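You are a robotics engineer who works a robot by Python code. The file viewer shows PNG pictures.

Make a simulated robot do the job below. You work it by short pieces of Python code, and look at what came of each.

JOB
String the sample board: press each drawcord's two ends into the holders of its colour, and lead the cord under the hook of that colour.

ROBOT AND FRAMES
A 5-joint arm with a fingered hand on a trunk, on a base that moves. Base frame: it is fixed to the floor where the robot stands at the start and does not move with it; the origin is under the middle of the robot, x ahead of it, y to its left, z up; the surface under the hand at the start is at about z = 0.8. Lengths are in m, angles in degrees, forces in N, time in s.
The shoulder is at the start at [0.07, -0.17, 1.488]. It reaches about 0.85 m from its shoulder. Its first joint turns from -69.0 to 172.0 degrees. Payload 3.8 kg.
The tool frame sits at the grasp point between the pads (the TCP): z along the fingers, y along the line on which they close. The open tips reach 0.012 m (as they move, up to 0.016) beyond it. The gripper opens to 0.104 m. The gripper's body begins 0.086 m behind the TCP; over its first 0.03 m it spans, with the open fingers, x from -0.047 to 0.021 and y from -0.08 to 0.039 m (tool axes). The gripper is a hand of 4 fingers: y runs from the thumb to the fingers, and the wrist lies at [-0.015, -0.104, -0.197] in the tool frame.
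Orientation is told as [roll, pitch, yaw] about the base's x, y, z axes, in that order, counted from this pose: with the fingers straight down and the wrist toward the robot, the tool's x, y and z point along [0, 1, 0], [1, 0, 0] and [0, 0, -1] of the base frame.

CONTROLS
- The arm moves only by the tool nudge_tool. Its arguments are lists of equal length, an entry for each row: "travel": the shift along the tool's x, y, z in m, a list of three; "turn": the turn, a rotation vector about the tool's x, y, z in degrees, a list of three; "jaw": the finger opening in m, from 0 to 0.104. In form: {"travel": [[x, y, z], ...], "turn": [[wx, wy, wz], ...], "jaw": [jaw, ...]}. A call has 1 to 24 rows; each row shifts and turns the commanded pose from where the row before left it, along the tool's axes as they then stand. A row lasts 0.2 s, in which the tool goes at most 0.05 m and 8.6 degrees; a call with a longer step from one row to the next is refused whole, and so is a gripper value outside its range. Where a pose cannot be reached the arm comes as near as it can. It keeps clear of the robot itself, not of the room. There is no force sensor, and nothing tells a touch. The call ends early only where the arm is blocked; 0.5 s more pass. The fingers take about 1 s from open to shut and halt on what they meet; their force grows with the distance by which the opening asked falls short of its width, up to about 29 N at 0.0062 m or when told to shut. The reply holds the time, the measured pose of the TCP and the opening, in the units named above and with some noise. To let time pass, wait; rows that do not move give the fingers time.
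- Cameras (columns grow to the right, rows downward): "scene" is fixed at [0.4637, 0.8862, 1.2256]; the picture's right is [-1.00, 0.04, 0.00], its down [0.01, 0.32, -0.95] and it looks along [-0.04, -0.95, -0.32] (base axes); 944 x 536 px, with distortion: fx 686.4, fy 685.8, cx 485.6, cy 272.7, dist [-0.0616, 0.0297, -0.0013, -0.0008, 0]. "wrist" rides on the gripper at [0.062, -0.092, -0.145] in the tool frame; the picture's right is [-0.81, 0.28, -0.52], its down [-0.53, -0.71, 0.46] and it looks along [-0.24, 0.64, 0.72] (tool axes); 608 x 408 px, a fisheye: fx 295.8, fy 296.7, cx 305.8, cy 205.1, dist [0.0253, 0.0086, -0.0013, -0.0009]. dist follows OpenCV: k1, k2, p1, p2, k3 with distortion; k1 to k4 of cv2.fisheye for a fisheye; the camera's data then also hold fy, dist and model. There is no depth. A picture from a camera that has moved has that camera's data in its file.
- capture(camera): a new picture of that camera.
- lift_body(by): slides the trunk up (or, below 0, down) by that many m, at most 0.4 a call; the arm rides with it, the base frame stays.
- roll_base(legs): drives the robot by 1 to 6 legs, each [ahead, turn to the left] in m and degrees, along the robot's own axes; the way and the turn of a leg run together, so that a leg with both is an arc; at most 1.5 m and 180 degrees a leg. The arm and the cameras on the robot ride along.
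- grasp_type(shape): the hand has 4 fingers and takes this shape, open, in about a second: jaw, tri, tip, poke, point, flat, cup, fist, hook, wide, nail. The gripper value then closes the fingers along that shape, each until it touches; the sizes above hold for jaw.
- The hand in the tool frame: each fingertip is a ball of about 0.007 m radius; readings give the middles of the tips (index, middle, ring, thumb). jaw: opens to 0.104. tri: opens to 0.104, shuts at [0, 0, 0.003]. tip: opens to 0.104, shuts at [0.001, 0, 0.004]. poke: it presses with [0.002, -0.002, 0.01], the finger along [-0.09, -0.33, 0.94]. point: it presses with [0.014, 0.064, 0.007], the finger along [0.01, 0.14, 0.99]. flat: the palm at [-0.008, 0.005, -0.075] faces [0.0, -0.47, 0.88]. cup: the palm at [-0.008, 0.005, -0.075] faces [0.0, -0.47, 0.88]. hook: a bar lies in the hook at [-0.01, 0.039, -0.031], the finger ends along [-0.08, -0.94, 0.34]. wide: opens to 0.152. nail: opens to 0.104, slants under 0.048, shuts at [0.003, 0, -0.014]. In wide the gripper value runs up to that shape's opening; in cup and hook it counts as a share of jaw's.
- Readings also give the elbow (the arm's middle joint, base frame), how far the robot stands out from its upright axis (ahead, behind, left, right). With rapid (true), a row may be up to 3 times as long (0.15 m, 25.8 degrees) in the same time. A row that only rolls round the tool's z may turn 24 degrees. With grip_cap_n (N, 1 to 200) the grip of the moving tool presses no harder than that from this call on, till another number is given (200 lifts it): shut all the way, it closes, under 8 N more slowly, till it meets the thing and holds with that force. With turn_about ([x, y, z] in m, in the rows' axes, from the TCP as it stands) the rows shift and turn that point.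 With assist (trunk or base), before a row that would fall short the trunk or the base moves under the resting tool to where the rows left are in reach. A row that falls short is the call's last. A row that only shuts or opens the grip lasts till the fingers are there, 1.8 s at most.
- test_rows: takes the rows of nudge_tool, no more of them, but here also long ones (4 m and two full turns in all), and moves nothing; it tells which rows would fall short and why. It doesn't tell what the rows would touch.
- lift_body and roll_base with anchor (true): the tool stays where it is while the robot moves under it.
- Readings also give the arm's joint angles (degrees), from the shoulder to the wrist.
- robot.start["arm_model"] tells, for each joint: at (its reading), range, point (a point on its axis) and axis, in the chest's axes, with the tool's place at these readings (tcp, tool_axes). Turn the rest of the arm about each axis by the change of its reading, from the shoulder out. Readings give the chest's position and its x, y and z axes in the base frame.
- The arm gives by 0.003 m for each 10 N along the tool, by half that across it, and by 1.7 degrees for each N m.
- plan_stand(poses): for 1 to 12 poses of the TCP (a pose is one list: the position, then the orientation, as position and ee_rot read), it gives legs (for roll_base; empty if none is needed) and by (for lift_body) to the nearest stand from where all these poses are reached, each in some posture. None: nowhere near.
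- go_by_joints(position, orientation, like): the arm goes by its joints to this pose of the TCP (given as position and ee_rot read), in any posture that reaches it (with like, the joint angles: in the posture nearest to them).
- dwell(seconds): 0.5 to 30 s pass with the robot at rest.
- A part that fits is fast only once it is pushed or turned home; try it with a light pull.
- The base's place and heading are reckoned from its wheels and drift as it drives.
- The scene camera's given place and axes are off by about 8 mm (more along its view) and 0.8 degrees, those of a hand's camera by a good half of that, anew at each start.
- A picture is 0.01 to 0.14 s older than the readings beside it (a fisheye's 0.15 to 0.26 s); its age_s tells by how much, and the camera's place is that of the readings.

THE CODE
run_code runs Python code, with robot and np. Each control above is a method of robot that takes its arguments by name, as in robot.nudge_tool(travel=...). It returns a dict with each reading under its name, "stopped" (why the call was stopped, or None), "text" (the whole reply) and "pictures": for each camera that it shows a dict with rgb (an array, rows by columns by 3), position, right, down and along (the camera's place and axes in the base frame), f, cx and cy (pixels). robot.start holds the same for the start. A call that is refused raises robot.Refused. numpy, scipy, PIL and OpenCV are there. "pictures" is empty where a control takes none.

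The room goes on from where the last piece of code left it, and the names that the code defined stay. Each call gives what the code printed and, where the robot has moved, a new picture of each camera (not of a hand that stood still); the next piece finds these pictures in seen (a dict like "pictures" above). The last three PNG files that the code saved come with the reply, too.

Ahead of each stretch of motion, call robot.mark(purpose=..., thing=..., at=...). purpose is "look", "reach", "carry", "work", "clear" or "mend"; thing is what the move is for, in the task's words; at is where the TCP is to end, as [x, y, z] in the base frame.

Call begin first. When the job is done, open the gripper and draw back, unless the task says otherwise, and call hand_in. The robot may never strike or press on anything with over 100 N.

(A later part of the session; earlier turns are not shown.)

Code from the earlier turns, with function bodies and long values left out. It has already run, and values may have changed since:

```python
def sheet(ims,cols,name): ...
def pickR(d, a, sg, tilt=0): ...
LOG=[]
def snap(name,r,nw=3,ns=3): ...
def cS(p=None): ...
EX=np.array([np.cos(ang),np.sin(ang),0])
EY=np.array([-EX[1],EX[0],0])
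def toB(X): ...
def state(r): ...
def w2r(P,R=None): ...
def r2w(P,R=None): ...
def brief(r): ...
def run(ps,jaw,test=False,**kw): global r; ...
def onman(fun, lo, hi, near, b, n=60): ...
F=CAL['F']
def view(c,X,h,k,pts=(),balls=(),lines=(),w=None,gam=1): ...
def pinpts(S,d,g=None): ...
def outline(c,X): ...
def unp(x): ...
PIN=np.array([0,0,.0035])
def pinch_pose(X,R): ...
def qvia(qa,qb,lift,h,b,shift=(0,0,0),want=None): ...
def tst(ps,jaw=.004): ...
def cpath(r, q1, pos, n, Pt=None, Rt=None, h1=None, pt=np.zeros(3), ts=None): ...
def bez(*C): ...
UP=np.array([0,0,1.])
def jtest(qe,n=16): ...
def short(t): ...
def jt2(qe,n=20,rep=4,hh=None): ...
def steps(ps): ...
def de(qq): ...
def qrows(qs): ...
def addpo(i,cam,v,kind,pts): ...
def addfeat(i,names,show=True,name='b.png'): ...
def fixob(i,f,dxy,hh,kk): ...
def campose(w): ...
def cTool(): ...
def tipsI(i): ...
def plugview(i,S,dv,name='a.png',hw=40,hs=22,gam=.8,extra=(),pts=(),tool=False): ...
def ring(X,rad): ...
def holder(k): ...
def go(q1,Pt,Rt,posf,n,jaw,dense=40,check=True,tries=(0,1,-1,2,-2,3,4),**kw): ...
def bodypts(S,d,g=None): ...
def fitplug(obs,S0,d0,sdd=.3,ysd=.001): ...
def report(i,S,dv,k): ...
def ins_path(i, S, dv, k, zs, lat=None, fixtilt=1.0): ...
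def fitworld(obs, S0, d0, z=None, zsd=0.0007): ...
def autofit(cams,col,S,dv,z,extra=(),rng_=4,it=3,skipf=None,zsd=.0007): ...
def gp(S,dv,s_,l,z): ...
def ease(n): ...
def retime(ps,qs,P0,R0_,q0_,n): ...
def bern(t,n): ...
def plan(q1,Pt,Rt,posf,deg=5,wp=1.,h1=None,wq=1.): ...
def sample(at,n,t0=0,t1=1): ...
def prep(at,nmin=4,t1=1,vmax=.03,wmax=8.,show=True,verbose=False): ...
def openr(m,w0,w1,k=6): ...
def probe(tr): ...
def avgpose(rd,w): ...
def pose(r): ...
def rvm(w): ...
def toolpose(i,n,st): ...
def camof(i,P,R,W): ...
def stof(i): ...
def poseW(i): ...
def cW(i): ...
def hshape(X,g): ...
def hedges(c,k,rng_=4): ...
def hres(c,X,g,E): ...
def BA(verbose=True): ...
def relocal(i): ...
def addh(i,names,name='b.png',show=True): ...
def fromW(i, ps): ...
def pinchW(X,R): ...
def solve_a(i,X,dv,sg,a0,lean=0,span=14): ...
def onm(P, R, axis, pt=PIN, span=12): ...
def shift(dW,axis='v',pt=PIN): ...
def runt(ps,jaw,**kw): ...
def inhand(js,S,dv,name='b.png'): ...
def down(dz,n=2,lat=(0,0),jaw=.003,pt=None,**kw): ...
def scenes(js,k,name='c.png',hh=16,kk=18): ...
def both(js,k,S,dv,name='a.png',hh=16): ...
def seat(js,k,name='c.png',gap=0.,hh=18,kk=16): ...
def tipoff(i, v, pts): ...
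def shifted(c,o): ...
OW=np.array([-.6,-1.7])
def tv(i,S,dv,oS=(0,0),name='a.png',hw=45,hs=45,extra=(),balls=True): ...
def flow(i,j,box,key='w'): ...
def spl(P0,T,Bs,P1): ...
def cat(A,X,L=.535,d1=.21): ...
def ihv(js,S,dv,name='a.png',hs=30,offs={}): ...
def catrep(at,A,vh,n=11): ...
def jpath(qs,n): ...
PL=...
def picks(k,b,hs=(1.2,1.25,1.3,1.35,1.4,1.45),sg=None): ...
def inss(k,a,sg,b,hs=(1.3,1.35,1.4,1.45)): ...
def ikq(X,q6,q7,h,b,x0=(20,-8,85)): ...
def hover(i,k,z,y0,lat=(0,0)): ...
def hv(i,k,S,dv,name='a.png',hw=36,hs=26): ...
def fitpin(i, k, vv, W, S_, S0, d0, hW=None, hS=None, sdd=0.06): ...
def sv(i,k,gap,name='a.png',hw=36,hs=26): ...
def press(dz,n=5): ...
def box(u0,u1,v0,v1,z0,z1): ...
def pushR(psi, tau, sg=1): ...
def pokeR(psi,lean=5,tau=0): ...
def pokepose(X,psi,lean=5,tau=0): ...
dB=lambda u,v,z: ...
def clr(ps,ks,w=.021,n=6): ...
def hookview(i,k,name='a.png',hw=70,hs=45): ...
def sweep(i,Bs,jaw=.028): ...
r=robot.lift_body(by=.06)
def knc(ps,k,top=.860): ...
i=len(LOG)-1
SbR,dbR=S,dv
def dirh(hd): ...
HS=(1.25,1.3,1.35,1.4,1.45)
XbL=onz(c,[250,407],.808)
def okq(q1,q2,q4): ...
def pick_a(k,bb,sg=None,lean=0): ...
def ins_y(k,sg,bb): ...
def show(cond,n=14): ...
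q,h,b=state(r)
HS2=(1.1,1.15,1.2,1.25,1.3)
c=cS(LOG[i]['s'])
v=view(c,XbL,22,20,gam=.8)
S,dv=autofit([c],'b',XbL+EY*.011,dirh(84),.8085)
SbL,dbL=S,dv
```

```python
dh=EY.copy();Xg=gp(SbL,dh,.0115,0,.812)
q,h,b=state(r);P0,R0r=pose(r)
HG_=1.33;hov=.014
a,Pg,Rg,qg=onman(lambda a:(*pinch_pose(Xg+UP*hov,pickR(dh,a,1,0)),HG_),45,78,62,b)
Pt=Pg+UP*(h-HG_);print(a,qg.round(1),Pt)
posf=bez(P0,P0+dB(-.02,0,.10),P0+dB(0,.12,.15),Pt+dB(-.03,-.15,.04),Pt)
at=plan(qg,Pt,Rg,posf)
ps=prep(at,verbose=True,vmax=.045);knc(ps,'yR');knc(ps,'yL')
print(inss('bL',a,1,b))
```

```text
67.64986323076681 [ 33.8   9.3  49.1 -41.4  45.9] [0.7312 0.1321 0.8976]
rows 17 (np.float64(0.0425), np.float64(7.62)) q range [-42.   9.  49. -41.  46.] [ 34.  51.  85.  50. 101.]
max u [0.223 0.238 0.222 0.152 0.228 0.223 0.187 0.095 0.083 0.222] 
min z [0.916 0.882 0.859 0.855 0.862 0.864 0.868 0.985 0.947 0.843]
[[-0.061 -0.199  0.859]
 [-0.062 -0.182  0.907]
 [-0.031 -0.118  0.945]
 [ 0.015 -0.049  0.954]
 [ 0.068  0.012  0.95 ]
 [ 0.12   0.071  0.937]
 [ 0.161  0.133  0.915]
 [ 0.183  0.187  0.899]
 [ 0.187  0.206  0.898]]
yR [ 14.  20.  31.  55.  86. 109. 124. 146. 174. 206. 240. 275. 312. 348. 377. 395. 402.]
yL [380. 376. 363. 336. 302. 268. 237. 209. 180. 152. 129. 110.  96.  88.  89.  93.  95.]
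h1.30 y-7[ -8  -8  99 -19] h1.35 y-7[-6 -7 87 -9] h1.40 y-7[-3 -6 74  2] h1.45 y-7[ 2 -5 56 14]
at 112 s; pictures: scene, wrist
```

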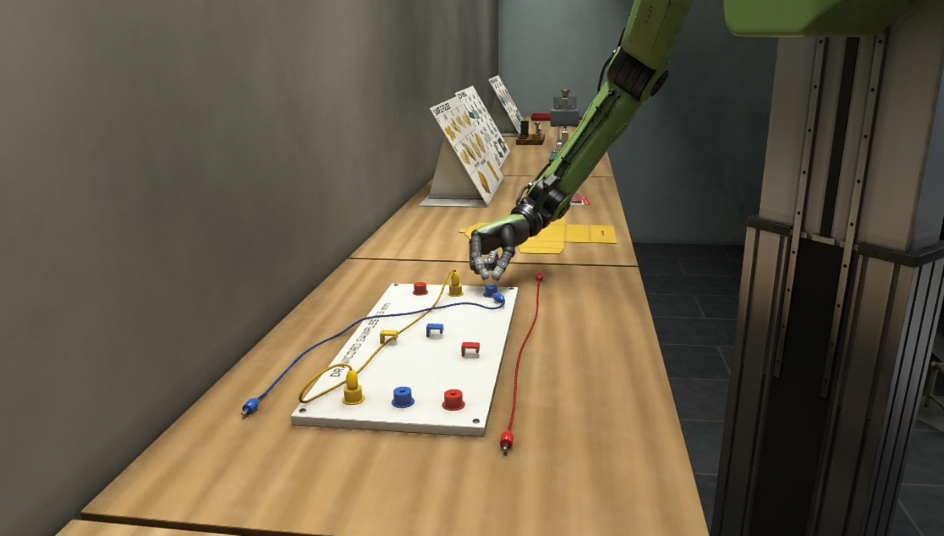

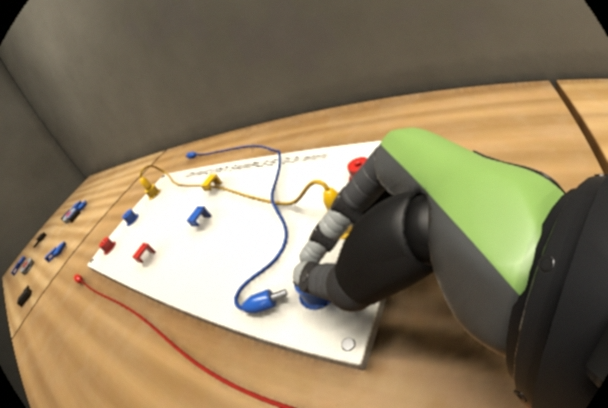

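```python
robot.mark(purpose='reach',thing='blue drawcord left end',at=[float(x) for x in w2r(Xg)])
run(ps,[.003,.003]+[.028]*(len(ps)-2))
r=robot.lift_body(by=float(HG_-h));brief(r)
snap('near bL',r);i=len(LOG)-1
vv=tv(i,SbL,dh);P,R=poseW(i);print('pinch',toB(P+R@PIN),'tips',toB(tipsI(i)[[0,3]]))
```

```text
t 115.6 stopped None P [0.7324 0.1329 0.8969] B [0.1883 0.2072 0.8969] e [22.2, 0.1, -9.9] w 0.0286 q [ 34.8   9.4  46.8 -40.3  45.8] h 1.4
["joints allow a turn about the tool's z of: [0.0, 0.0]"]
  err mm [ 1.3  0.8 -0.8] deg [-0.09  0.09 -0.16]
t 117.0 stopped None P [0.7334 0.1316 0.8295] B [0.1894 0.2061 0.8295] e [22.2, 0.0, -9.9] w 0.0286 q [ 34.7   9.5  47.2 -40.6  45.9] h 1.3309
pinch [0.1894 0.2074 0.8263] tips [[0.2099 0.2074 0.8262]
 [0.1676 0.2069 0.8265]]
at 117 s; pictures: scene, wrist, a.png
```

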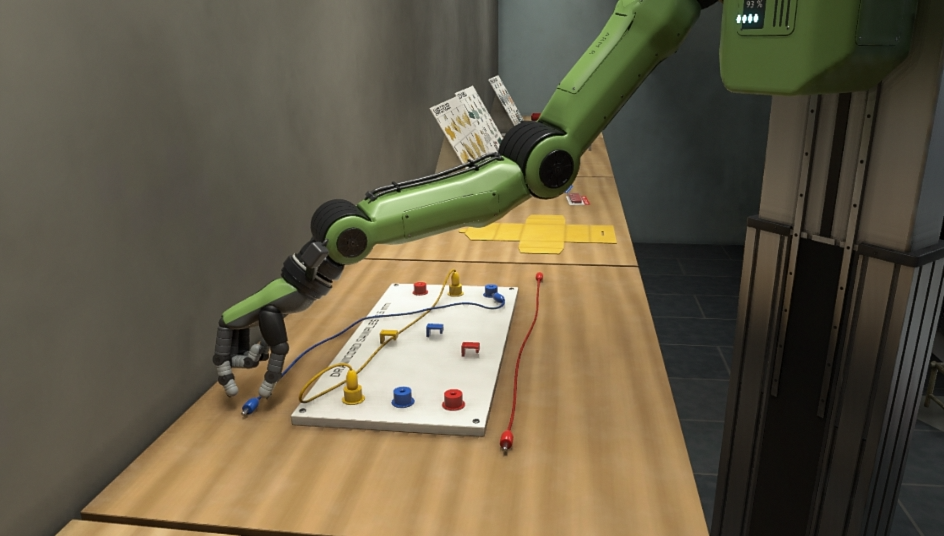

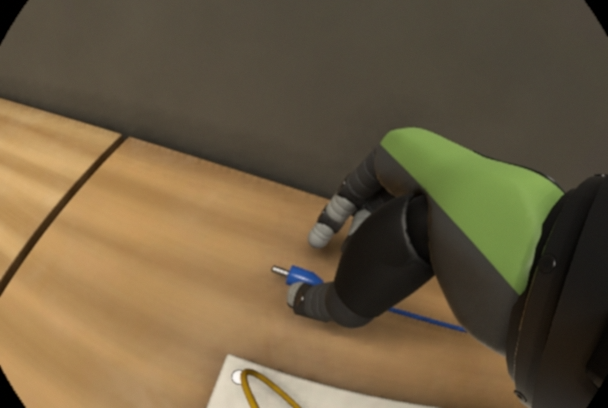

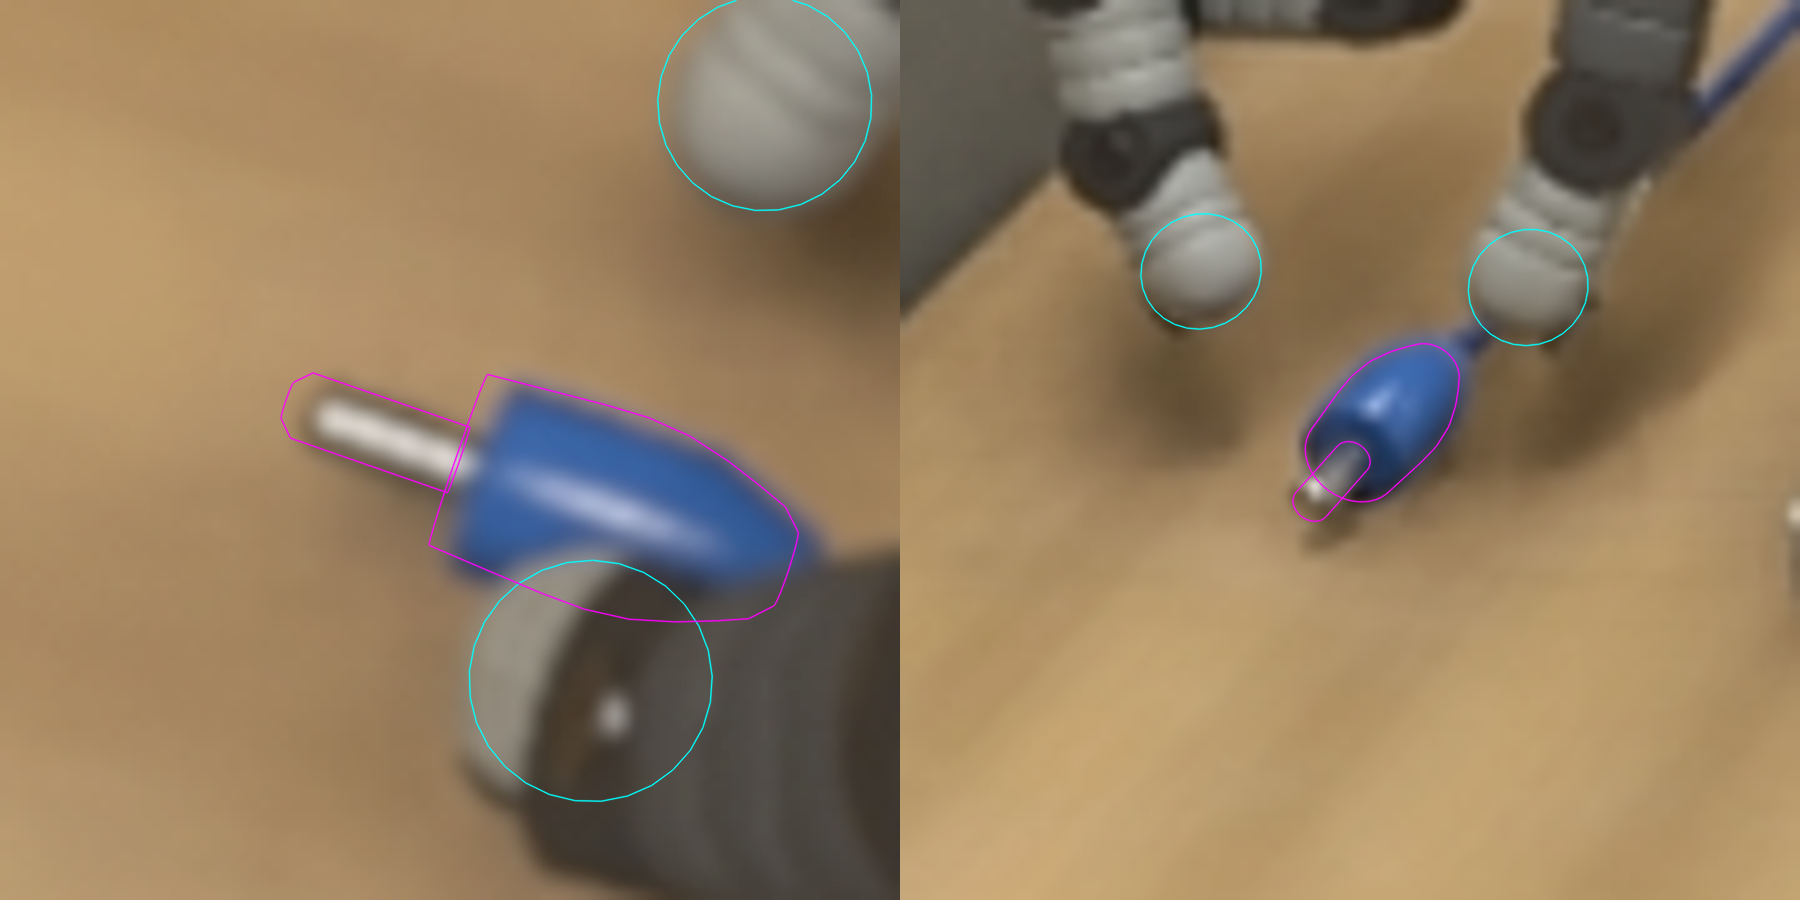

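```python
o=tipoff(i,vv[1],[(295,264),(628,281)]);print(o)
cs_=shifted(cS(LOG[i]['s']),o);cw=shifted(cW(i),OW)
E=lambda v,L:np.array([v.inv(*p) for p in L])
S,dv=fitworld([(cw,'tip',vv[0].inv(308,413)),(cw,'sh',vv[0].inv(482,470)),(cw,'edge',E(vv[0],[(530,385),(620,410),(700,440),(770,485),(470,578)])),(cs_,'tip',vv[1].inv(412,491)),(cs_,'sh',vv[1].inv(456,459)),(cs_,'edge',E(vv[1],[(405,440),(440,385),(490,345),(565,390),(545,450),(490,492)]))],SbL,dh,.8085,.003)
SbL=S;P,R=poseW(i);T=tipsI(i)[[0,3]].mean(0);print(toB(T))
```

```text
[-0.2802 -0.6345]
S [0.1872 0.2175 0.8076] mid z 0.8073 heading 81.7 pitch 1.9 cost 15.2
[0.1888 0.2071 0.8263]
at 117 s; pictures: none, as the robot has not moved
```

```python
dW=-.0014*EX-.0011*EY
ps=shift([dW*.7-UP*.006,dW-UP*.012,dW-UP*.0152],axis='y');ps=ps+ps[-1:]
runt(ps,[.028,.028,.028,0.],grip_cap_n=3)
snap('light bL',r);i=len(LOG)-1
vv=tv(i,SbL,dh,o);P,R=poseW(i);print('pinch',toB(P+R@PIN),'tips',toB(tipsI(i)[[0,3]]),r['fingertips'])
```

```text
turns [0.1 0.2 0.3]
t 119.4 stopped None P [0.7313 0.1304 0.8137] B [0.1876 0.2045 0.8137] e [22.3, 0.1, -9.8] w 0.0069 q [ 35.5   9.3  42.5 -36.6  45.7] h 1.331
["joints allow a turn about the tool's z of: [0.0, 0.0]"]
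  err mm [-0.5 -0.4 -0.6] deg [-0.17  0.08  0.14]
pinch [0.1876 0.2058 0.8105] tips [[0.1975 0.2079 0.8094]
 [0.1725 0.2054 0.8111]] [[0.0015, 0.0099, 0.0053], [-0.0087, -0.0027, -0.0496], [-0.0244, -0.0063, -0.0578], [-0.0002, -0.0151, 0.0028]]
at 119 s; pictures: scene, wrist, a.png
```

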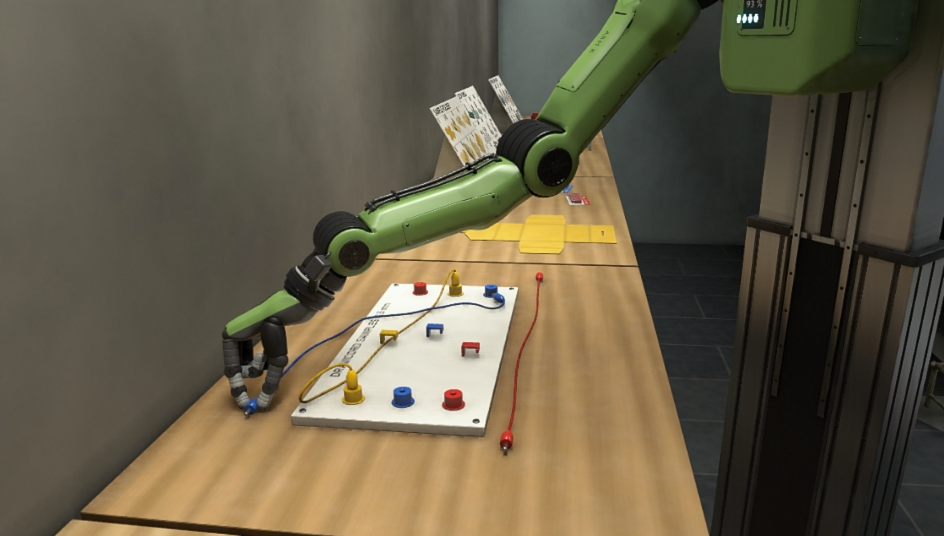

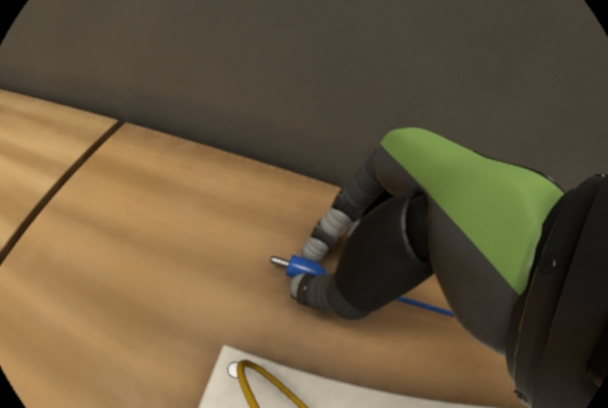

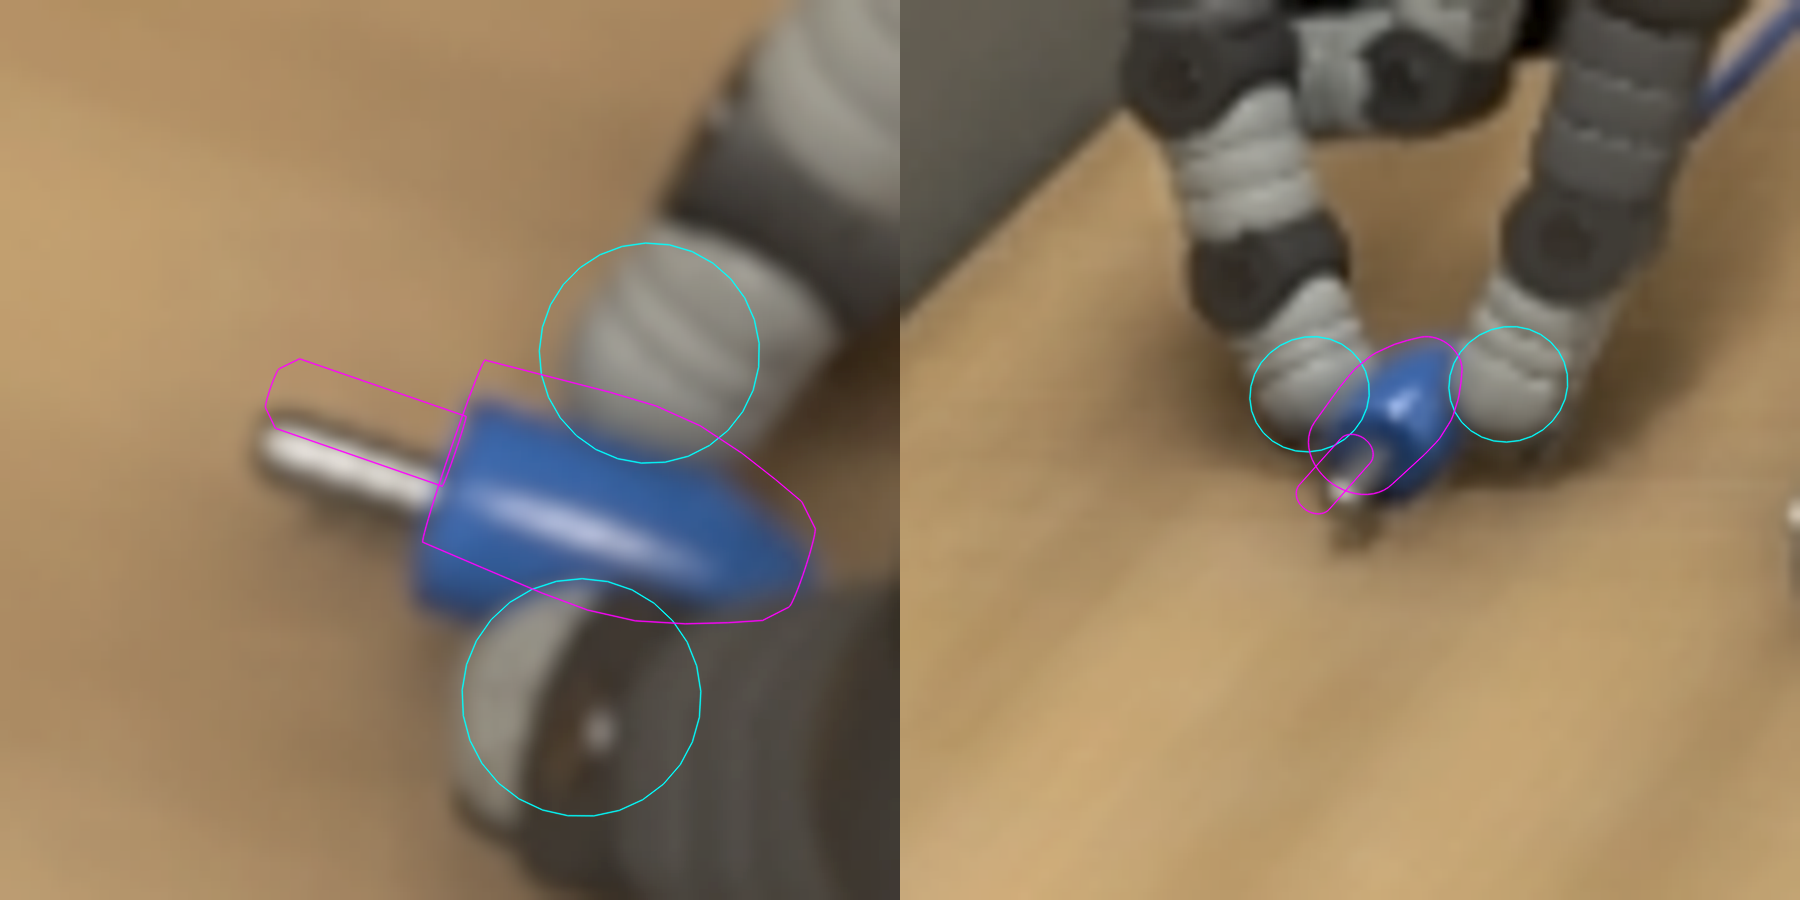

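```python
ps=shift([-UP*.002,-UP*.0045],axis='y')
runt(ps,0.)
snap('seat bL',r);i=len(LOG)-1
vv=tv(i,SbL-EX*.003,dh,o);P,R=poseW(i);print('pinch',toB(P+R@PIN),'tips',toB(tipsI(i)[[0,3]]),r['fingertips'])
```

```text
turns [0.  0.1]
t 120.1 stopped None P [0.7314 0.1304 0.8125] B [0.1877 0.2045 0.8125] e [22.5, -0.1, -9.8] w 0.0076 q [ 35.8   9.3  41.6 -35.9  45.7] h 1.3307
["joints allow a turn about the tool's z of: [0.0, 0.0]"]
  err mm [0.2 0.  3.2] deg [ 0.02 -0.12 -0.04]
pinch [0.1877 0.2059 0.8092] tips [[0.1962 0.206  0.8095]
 [0.1713 0.2066 0.8095]] [[0.0002, 0.0085, 0.0033], [-0.0075, -0.0031, -0.0525], [-0.0251, -0.0056, -0.0602], [0.0007, -0.0164, 0.0035]]
at 120 s; pictures: scene, wrist, a.png
```

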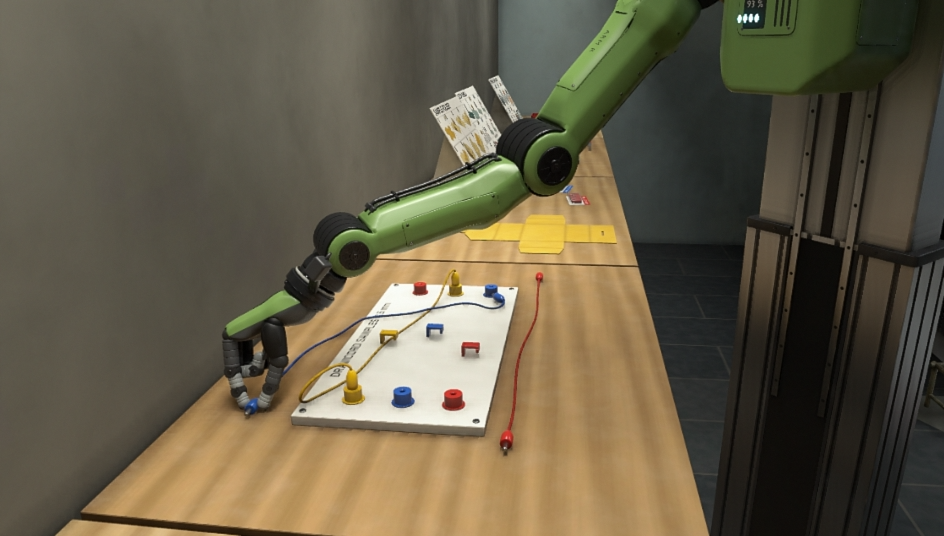

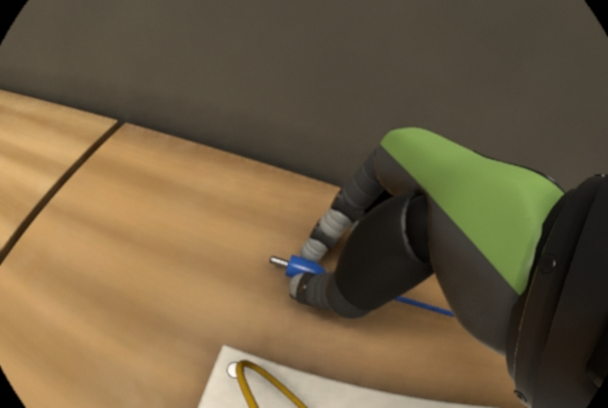

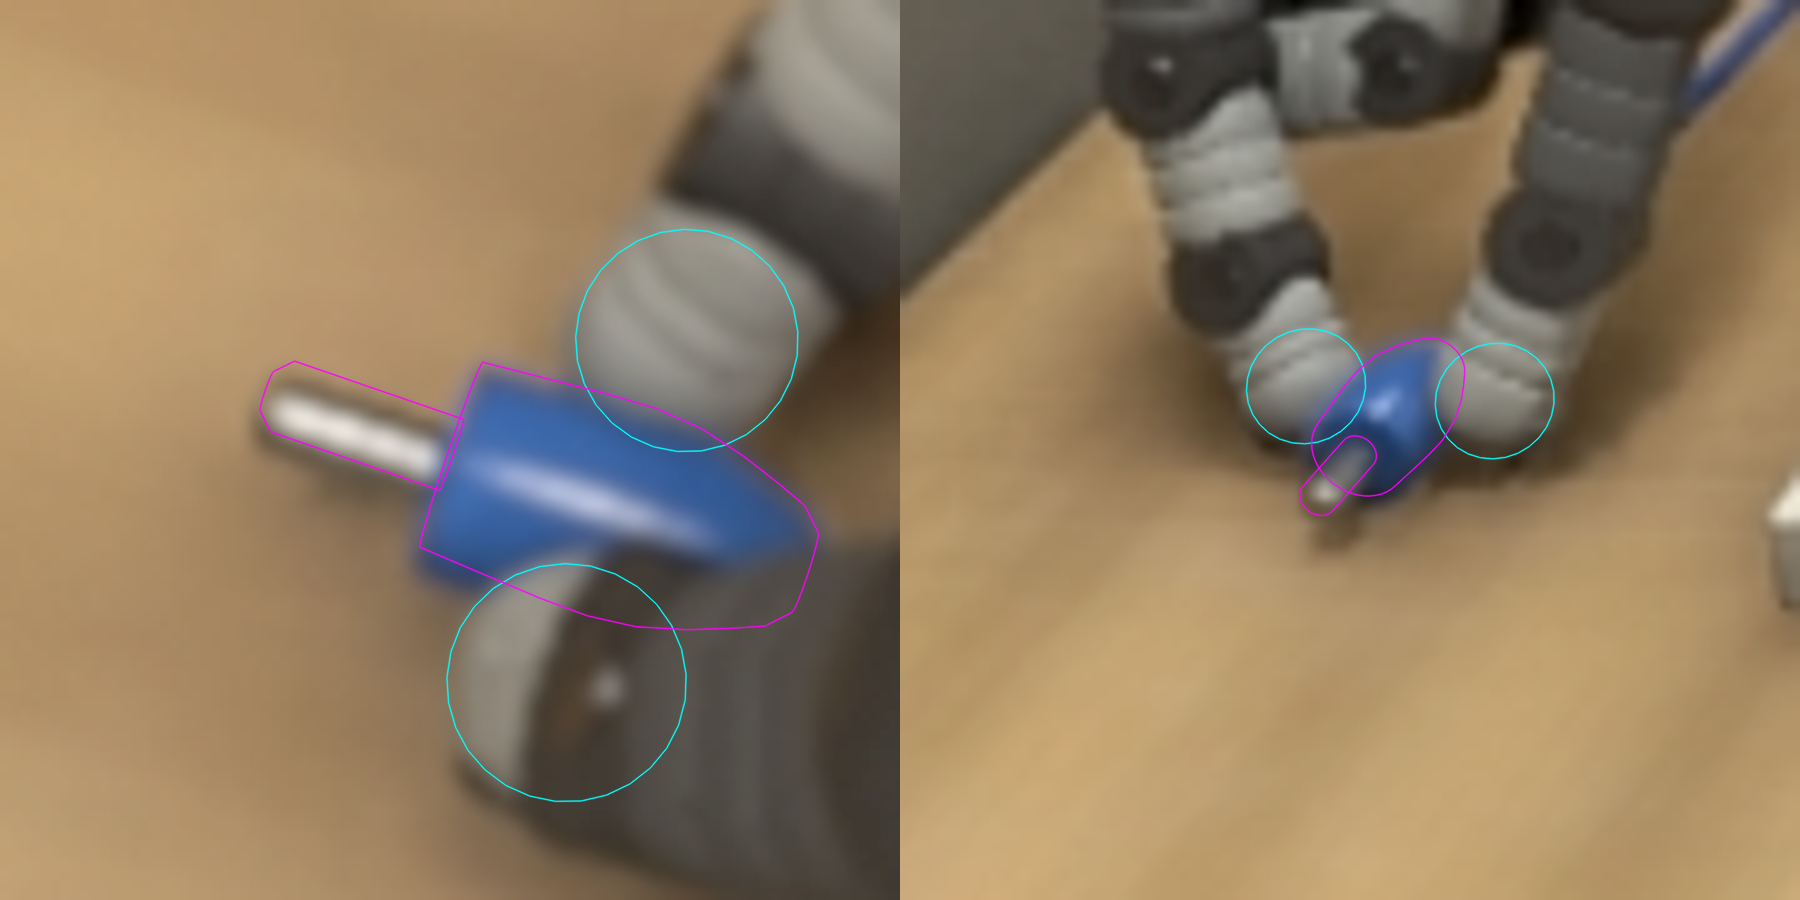

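```python
robot.mark(purpose='carry',thing='blue drawcord left end to its blue holder',at=[float(x) for x in w2r(F['hbL']+UP*.025)])
ps=shift([UP*.001,UP*.003,UP*.006,UP*.014,UP*.028],axis='y')
runt(ps,0.,grip_cap_n=6)
snap('lift bL',r);i=len(LOG)-1
P,R=poseW(i-1);Sg=R.T@(SbL-EX*.0032-UP*.0003-P);dg=R.T@dh;print(Sg,dg,r['fingertips'])
P,R=poseW(i);vv=tv(i,P+R@Sg,R@dg,o)
```

```text
turns [-0.  -0.1 -0.1 -0.3 -0.6]
t 121.6 stopped None P [0.7319 0.13   0.8369] B [0.1882 0.2043 0.8369] e [22.2, 0.0, -10.1] w 0.0072 q [ 33.7   9.7  50.7 -43.1  46.1] h 1.3294
["joints allow a turn about the tool's z of: [0.0, 0.0]"]
  err mm [ 0.4 -0.4 -3.6] deg [ 0.26 -0.03 -0.19]
[ 0.01   -0.0038  0.0097] [ 0.9239 -0.0018  0.3827] [[0.0002, 0.0085, 0.0033], [-0.0075, -0.0014, -0.0578], [-0.025, -0.0038, -0.0643], [-0.0006, -0.0153, 0.0027]]
at 122 s; pictures: scene, wrist, a.png
```

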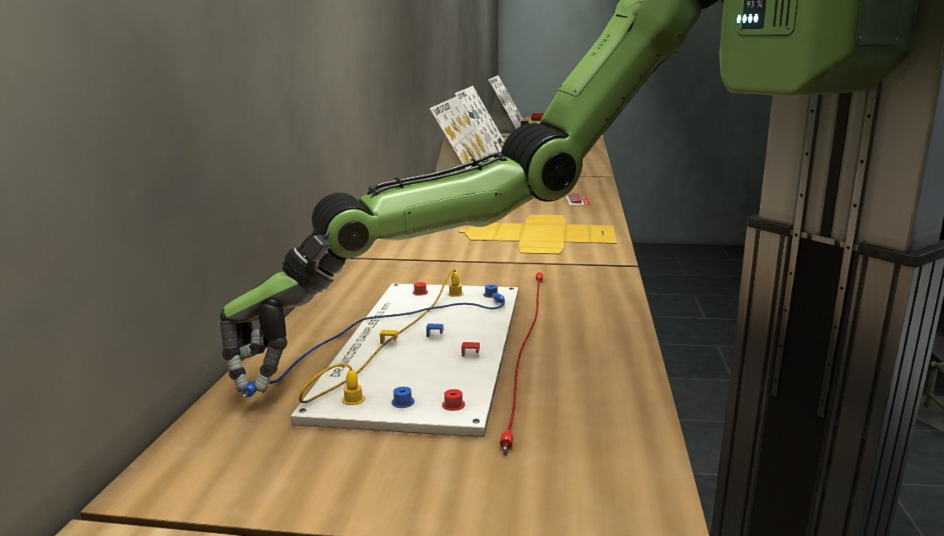

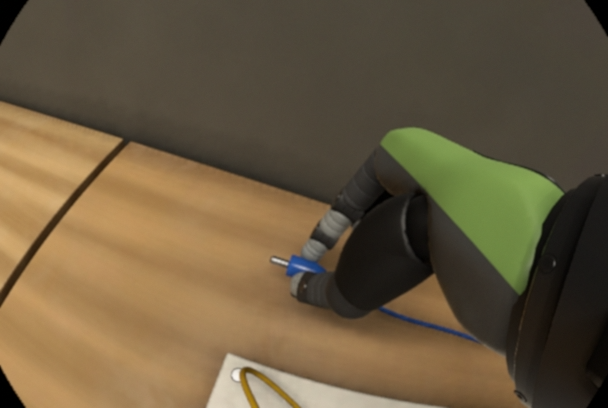

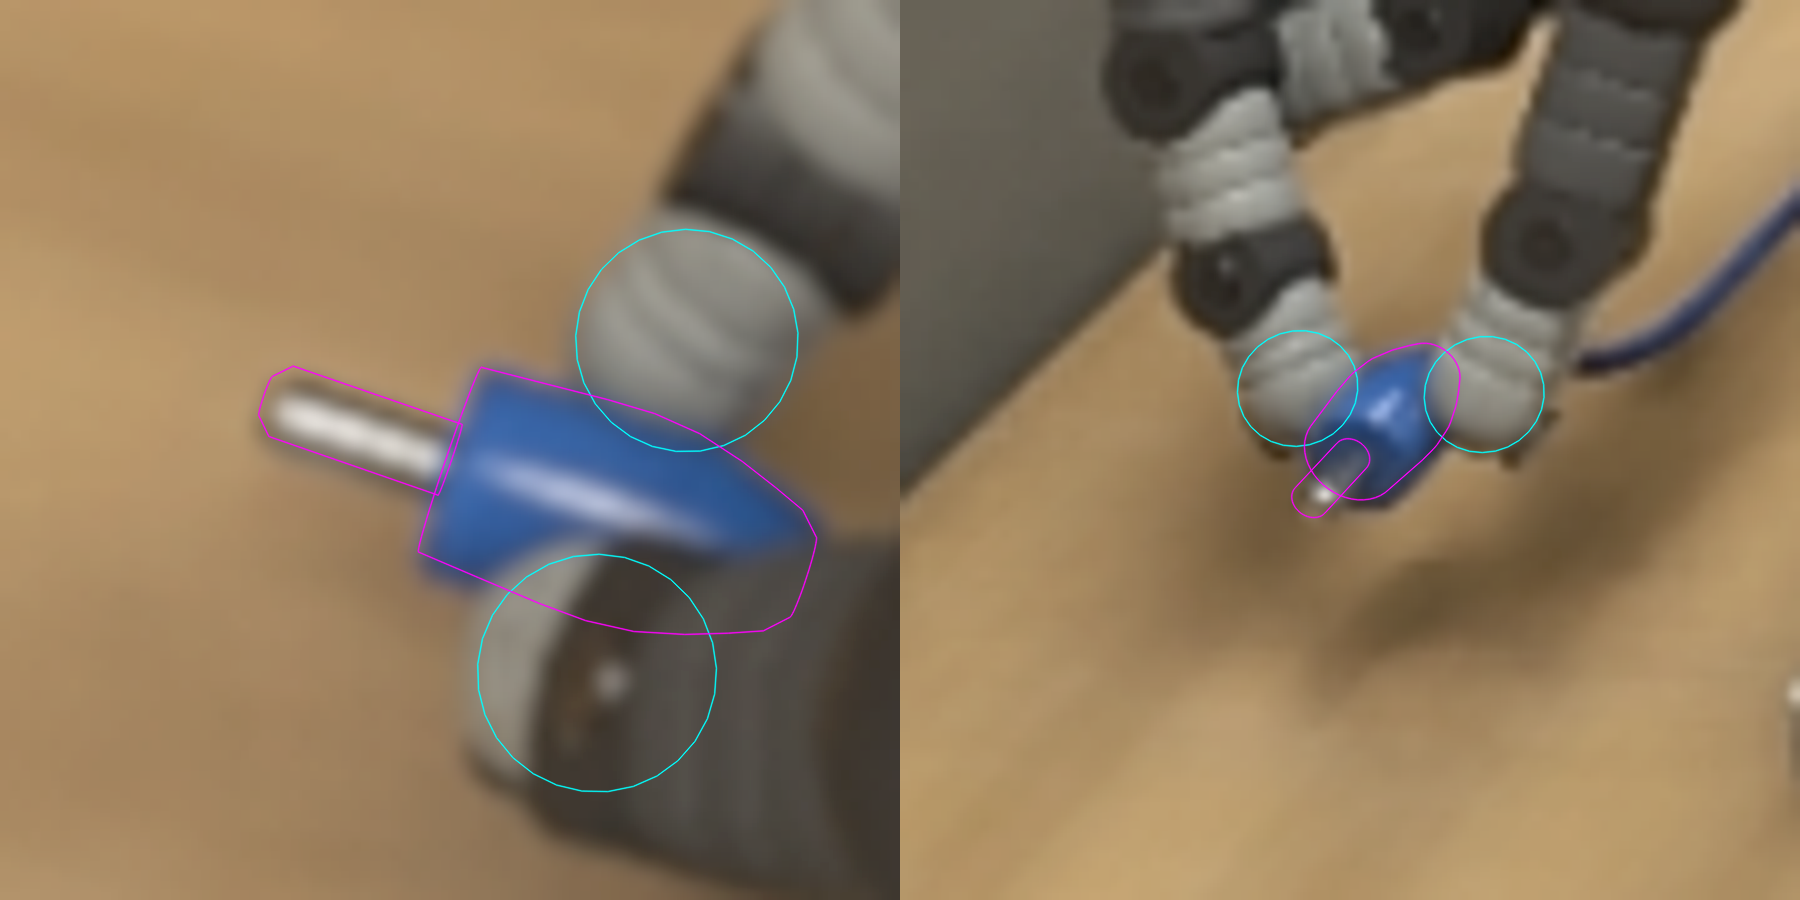

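```python
import inspect
from PIL import Image
s_=robot.capture(camera='scene')['pictures']['scene'];w_=robot.capture(camera='wrist')['pictures']['wrist']
Image.fromarray(s_['rgb']).resize((1888,1072),Image.LANCZOS).save('a.png');Image.fromarray(w_['rgb']).resize((1216,816),Image.LANCZOS).save('b.png')
print(PL); print(F.keys()); print(PIN)
```

```text
{'bR': (array([ 0.6373, -0.4074,  0.811 ]), array([-0.1612, -0.9869, -0.    ]), -1), 'bL': (array([0.7284, 0.1421, 0.808 ]), array([0.1045, 0.9945, 0.    ]), 1), 'rR': (array([ 0.3235, -0.3247,  0.811 ]), array([-0.1612, -0.9869, -0.    ]), -1), 'rL': (array([0.415 , 0.2267, 0.811 ]), array([0.1627, 0.9867, 0.    ]), 1), 'f': (array([ 0.4044, -0.1744,  0.824 ]), array([ 0.4576, -0.8891, -0.    ]), -1), 't': (array([ 0.4044, -0.1744,  0.824 ]), array([ 0.9848, -0.1736,  0.    ]), -1)}
dict_keys(['hrR', 'hyR', 'hbR', 'hyL', 'hbL', 'hrL', 's1', 's2', 's3', 's4'])
[0.     0.     0.0035]
at 122 s; pictures: a.png, b.png
```

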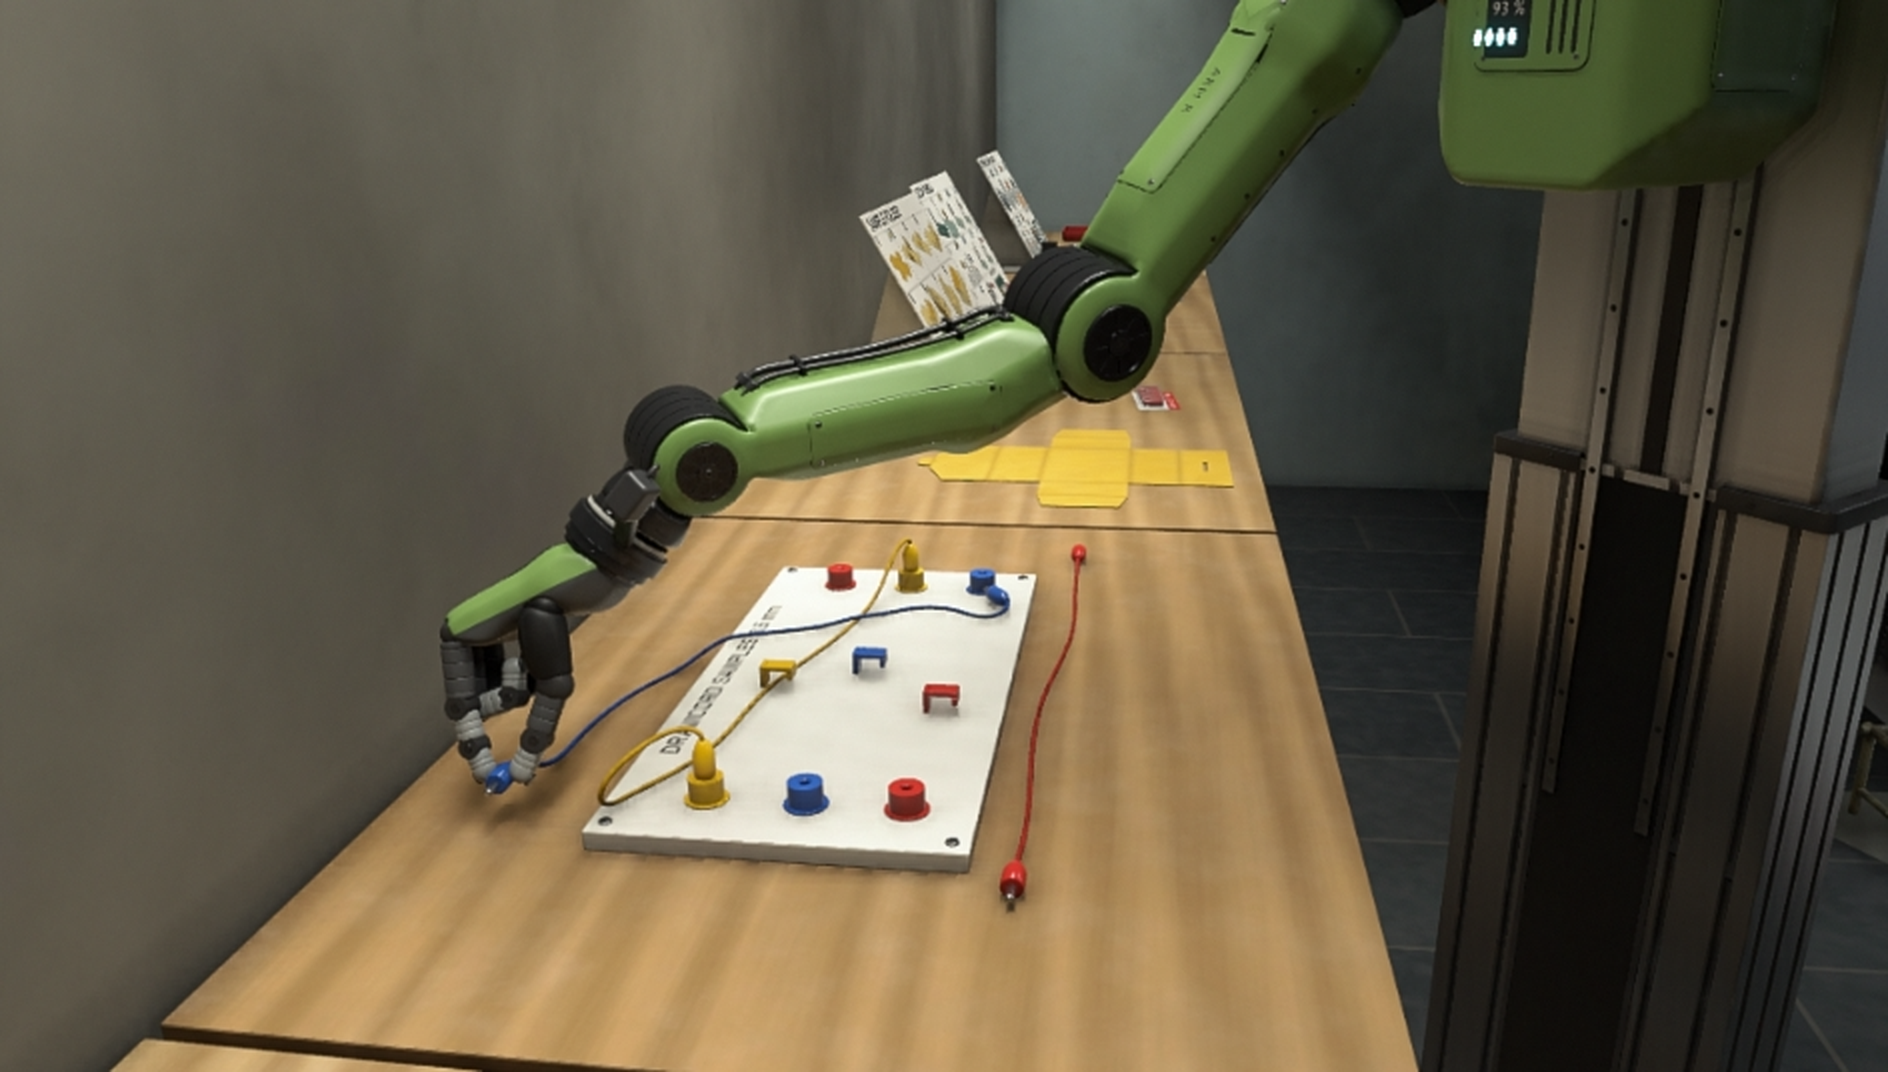

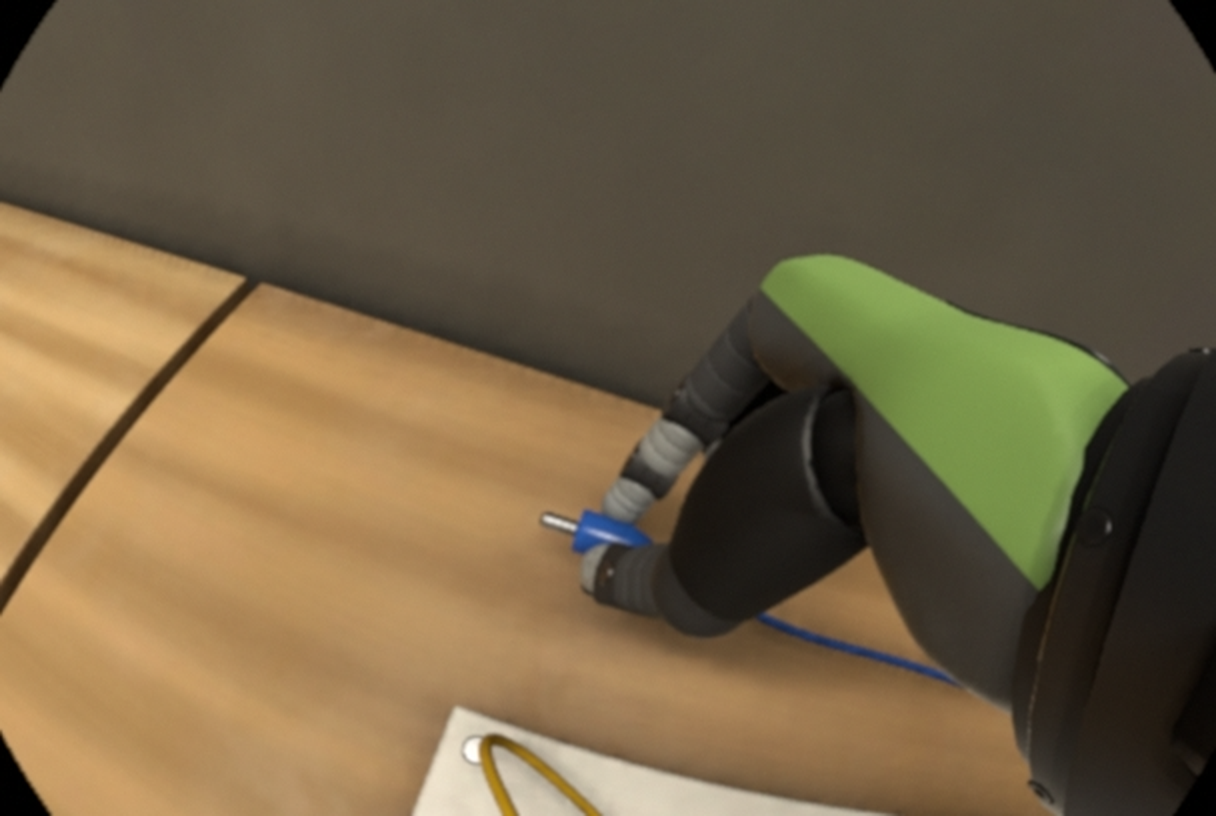

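```python
i=len(LOG)-1
y,Pt,Rt,q1=hover(i,'bL',.010,-7)
print(y,toB(r2w(Pt)),q1,state(r))
P0,R0r=pose(r)
posf=spl(P0,[.25,.55,.82],[(0.165,0.17,0.90),(0.085,0.13,0.935),(0.005,0.165,0.895)],Pt)
at=plan(q1,Pt,Rt,posf,deg=6)
for t in np.linspace(0,1,13):
    P,R,qq=at(t);Pw,Rw=r2w(P,R);print(round(t,2),toB(Pw).round(3),qq.round(),'tip',toB(Pw+Rw@(Sg+dg*.012)).round(3),'cam',toB(Pw+Rw@[.062,-.092,-.145]).round(3),'wrist',toB(Pw+Rw@[-.015,-.104,-.197]).round(3))
ps=prep(at,nmin=10,vmax=.03)
```

```text
-6.338381145533178 [-0.0053  0.1935  0.865 ] [ -7.578   -8.4008  95.8037 -16.085  -84.6933] (array([ 33.7,   9.7,  50.7, -43.1,  46.1]), 1.3294, (0.0012000000000000001, -9.999999999999994e-05, np.float64(30.763305643145678)))
0.0 [0.188 0.204 0.837] [ 34.  10.  51. -43.  46.] tip [0.185 0.229 0.832] cam [0.096 0.207 0.995] wrist [0.084 0.117 1.014]
0.08 [0.184 0.196 0.858] [ 30.  10.  61. -46.  34.] tip [0.177 0.219 0.849] cam [0.073 0.199 1.003] wrist [0.072 0.11  1.031]
0.17 [0.176 0.184 0.88 ] [ 26.  11.  71. -49.  22.] tip [0.167 0.205 0.868] cam [0.047 0.184 1.009] wrist [0.057 0.099 1.048]
0.25 [0.165 0.168 0.901] [ 22.  12.  81. -51.  10.] tip [0.155 0.186 0.885] cam [0.021 0.163 1.013] wrist [0.037 0.086 1.064]
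0.33 [0.149 0.153 0.918] [ 17.  12.  90. -53.  -2.] tip [0.138 0.167 0.899] cam [-0.007  0.14   1.013] wrist [0.012 0.072 1.075]
0.42 [0.127 0.141 0.93 ] [ 12.  12.  98. -54. -13.] tip [0.117 0.151 0.908] cam [-0.036  0.117  1.009] wrist [-0.016  0.06   1.081]
0.5 [0.101 0.134 0.934] [  8.  11. 104. -54. -24.] tip [0.092 0.141 0.911] cam [-0.065  0.098  1.002] wrist [-0.046  0.051  1.081]
0.58 [0.073 0.133 0.931] [  3.   9. 109. -53. -34.] tip [0.066 0.137 0.907] cam [-0.093  0.083  0.99 ] wrist [-0.075  0.046  1.074]
0.67 [0.046 0.139 0.922] [ -1.   5. 111. -50. -44.] tip [0.04  0.14  0.897] cam [-0.118  0.076  0.973] wrist [-0.103  0.046  1.061]
0.75 [0.022 0.15  0.909] [ -4.   1. 111. -45. -54.] tip [0.018 0.15  0.884] cam [-0.139  0.075  0.952] wrist [-0.127  0.051  1.042]
0.83 [0.004 0.166 0.893] [ -6.  -3. 108. -38. -64.] tip [0.002 0.165 0.868] cam [-0.155  0.081  0.926] wrist [-0.149  0.06   1.017]
0.92 [-0.006  0.183  0.878] [ -8.  -7. 103. -28. -74.] tip [-0.005  0.18   0.852] cam [-0.162  0.09   0.896] wrist [-0.166  0.072  0.988]
1.0 [-0.005  0.193  0.865] [ -8.  -8.  96. -16. -85.] tip [0.   0.19 0.84] cam [-0.158  0.093  0.863] wrist [-0.176  0.08   0.954]
rows 20 (np.float64(0.0242), np.float64(7.95)) q range [ -8.  -8.  52. -54. -85.] [ 33.  12. 111. -16.  44.]
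max u [0.222 0.238 0.223 0.153 0.229 0.224 0.188 0.092 0.082 0.224] 
min z [0.889 0.872 0.838 0.837 0.856 0.892 0.908 0.863 0.954 0.849]
at 122 s; pictures: scene, wrist
```

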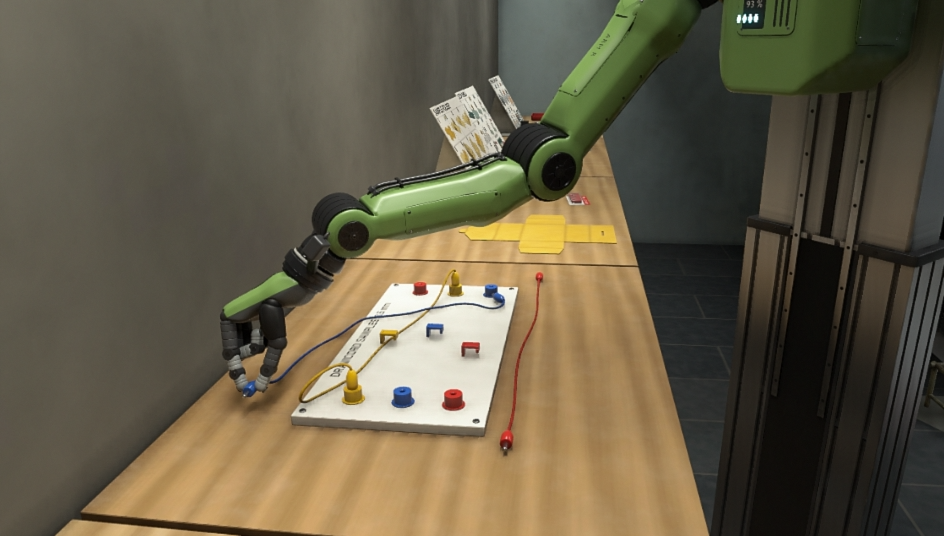

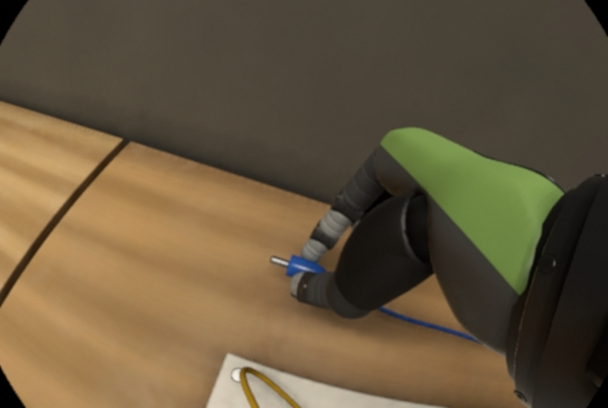

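```python
robot.mark(purpose='carry',thing='blue drawcord, left end',at=[float(x) for x in Pt])
runt(ps,0.,grip_cap_n=7)
snap('hover bL',r,4,4);i=len(LOG)-1
vv=hv(i,'bL',Sg,dg)
```

```text
t 125.8 stopped None P [0.5381 0.1529 0.864 ] B [-0.0067  0.1938  0.864 ] e [-67.2, 0.2, 83.2] w 0.0062 q [ -7.6  -8.6  95.8 -16.4 -84.9] h 1.3294
["joints allow a turn about the tool's z of: [0.0, -10.0]"]
  err mm [-1.3  0.6 -1. ] deg [-0.23  0.33 -0.  ]
tip-hole (u,v,z) mm [-1.5  0.2  9. ] tilt deg [-0.3 -0.3]
at 126 s; pictures: scene, wrist, a.png
```

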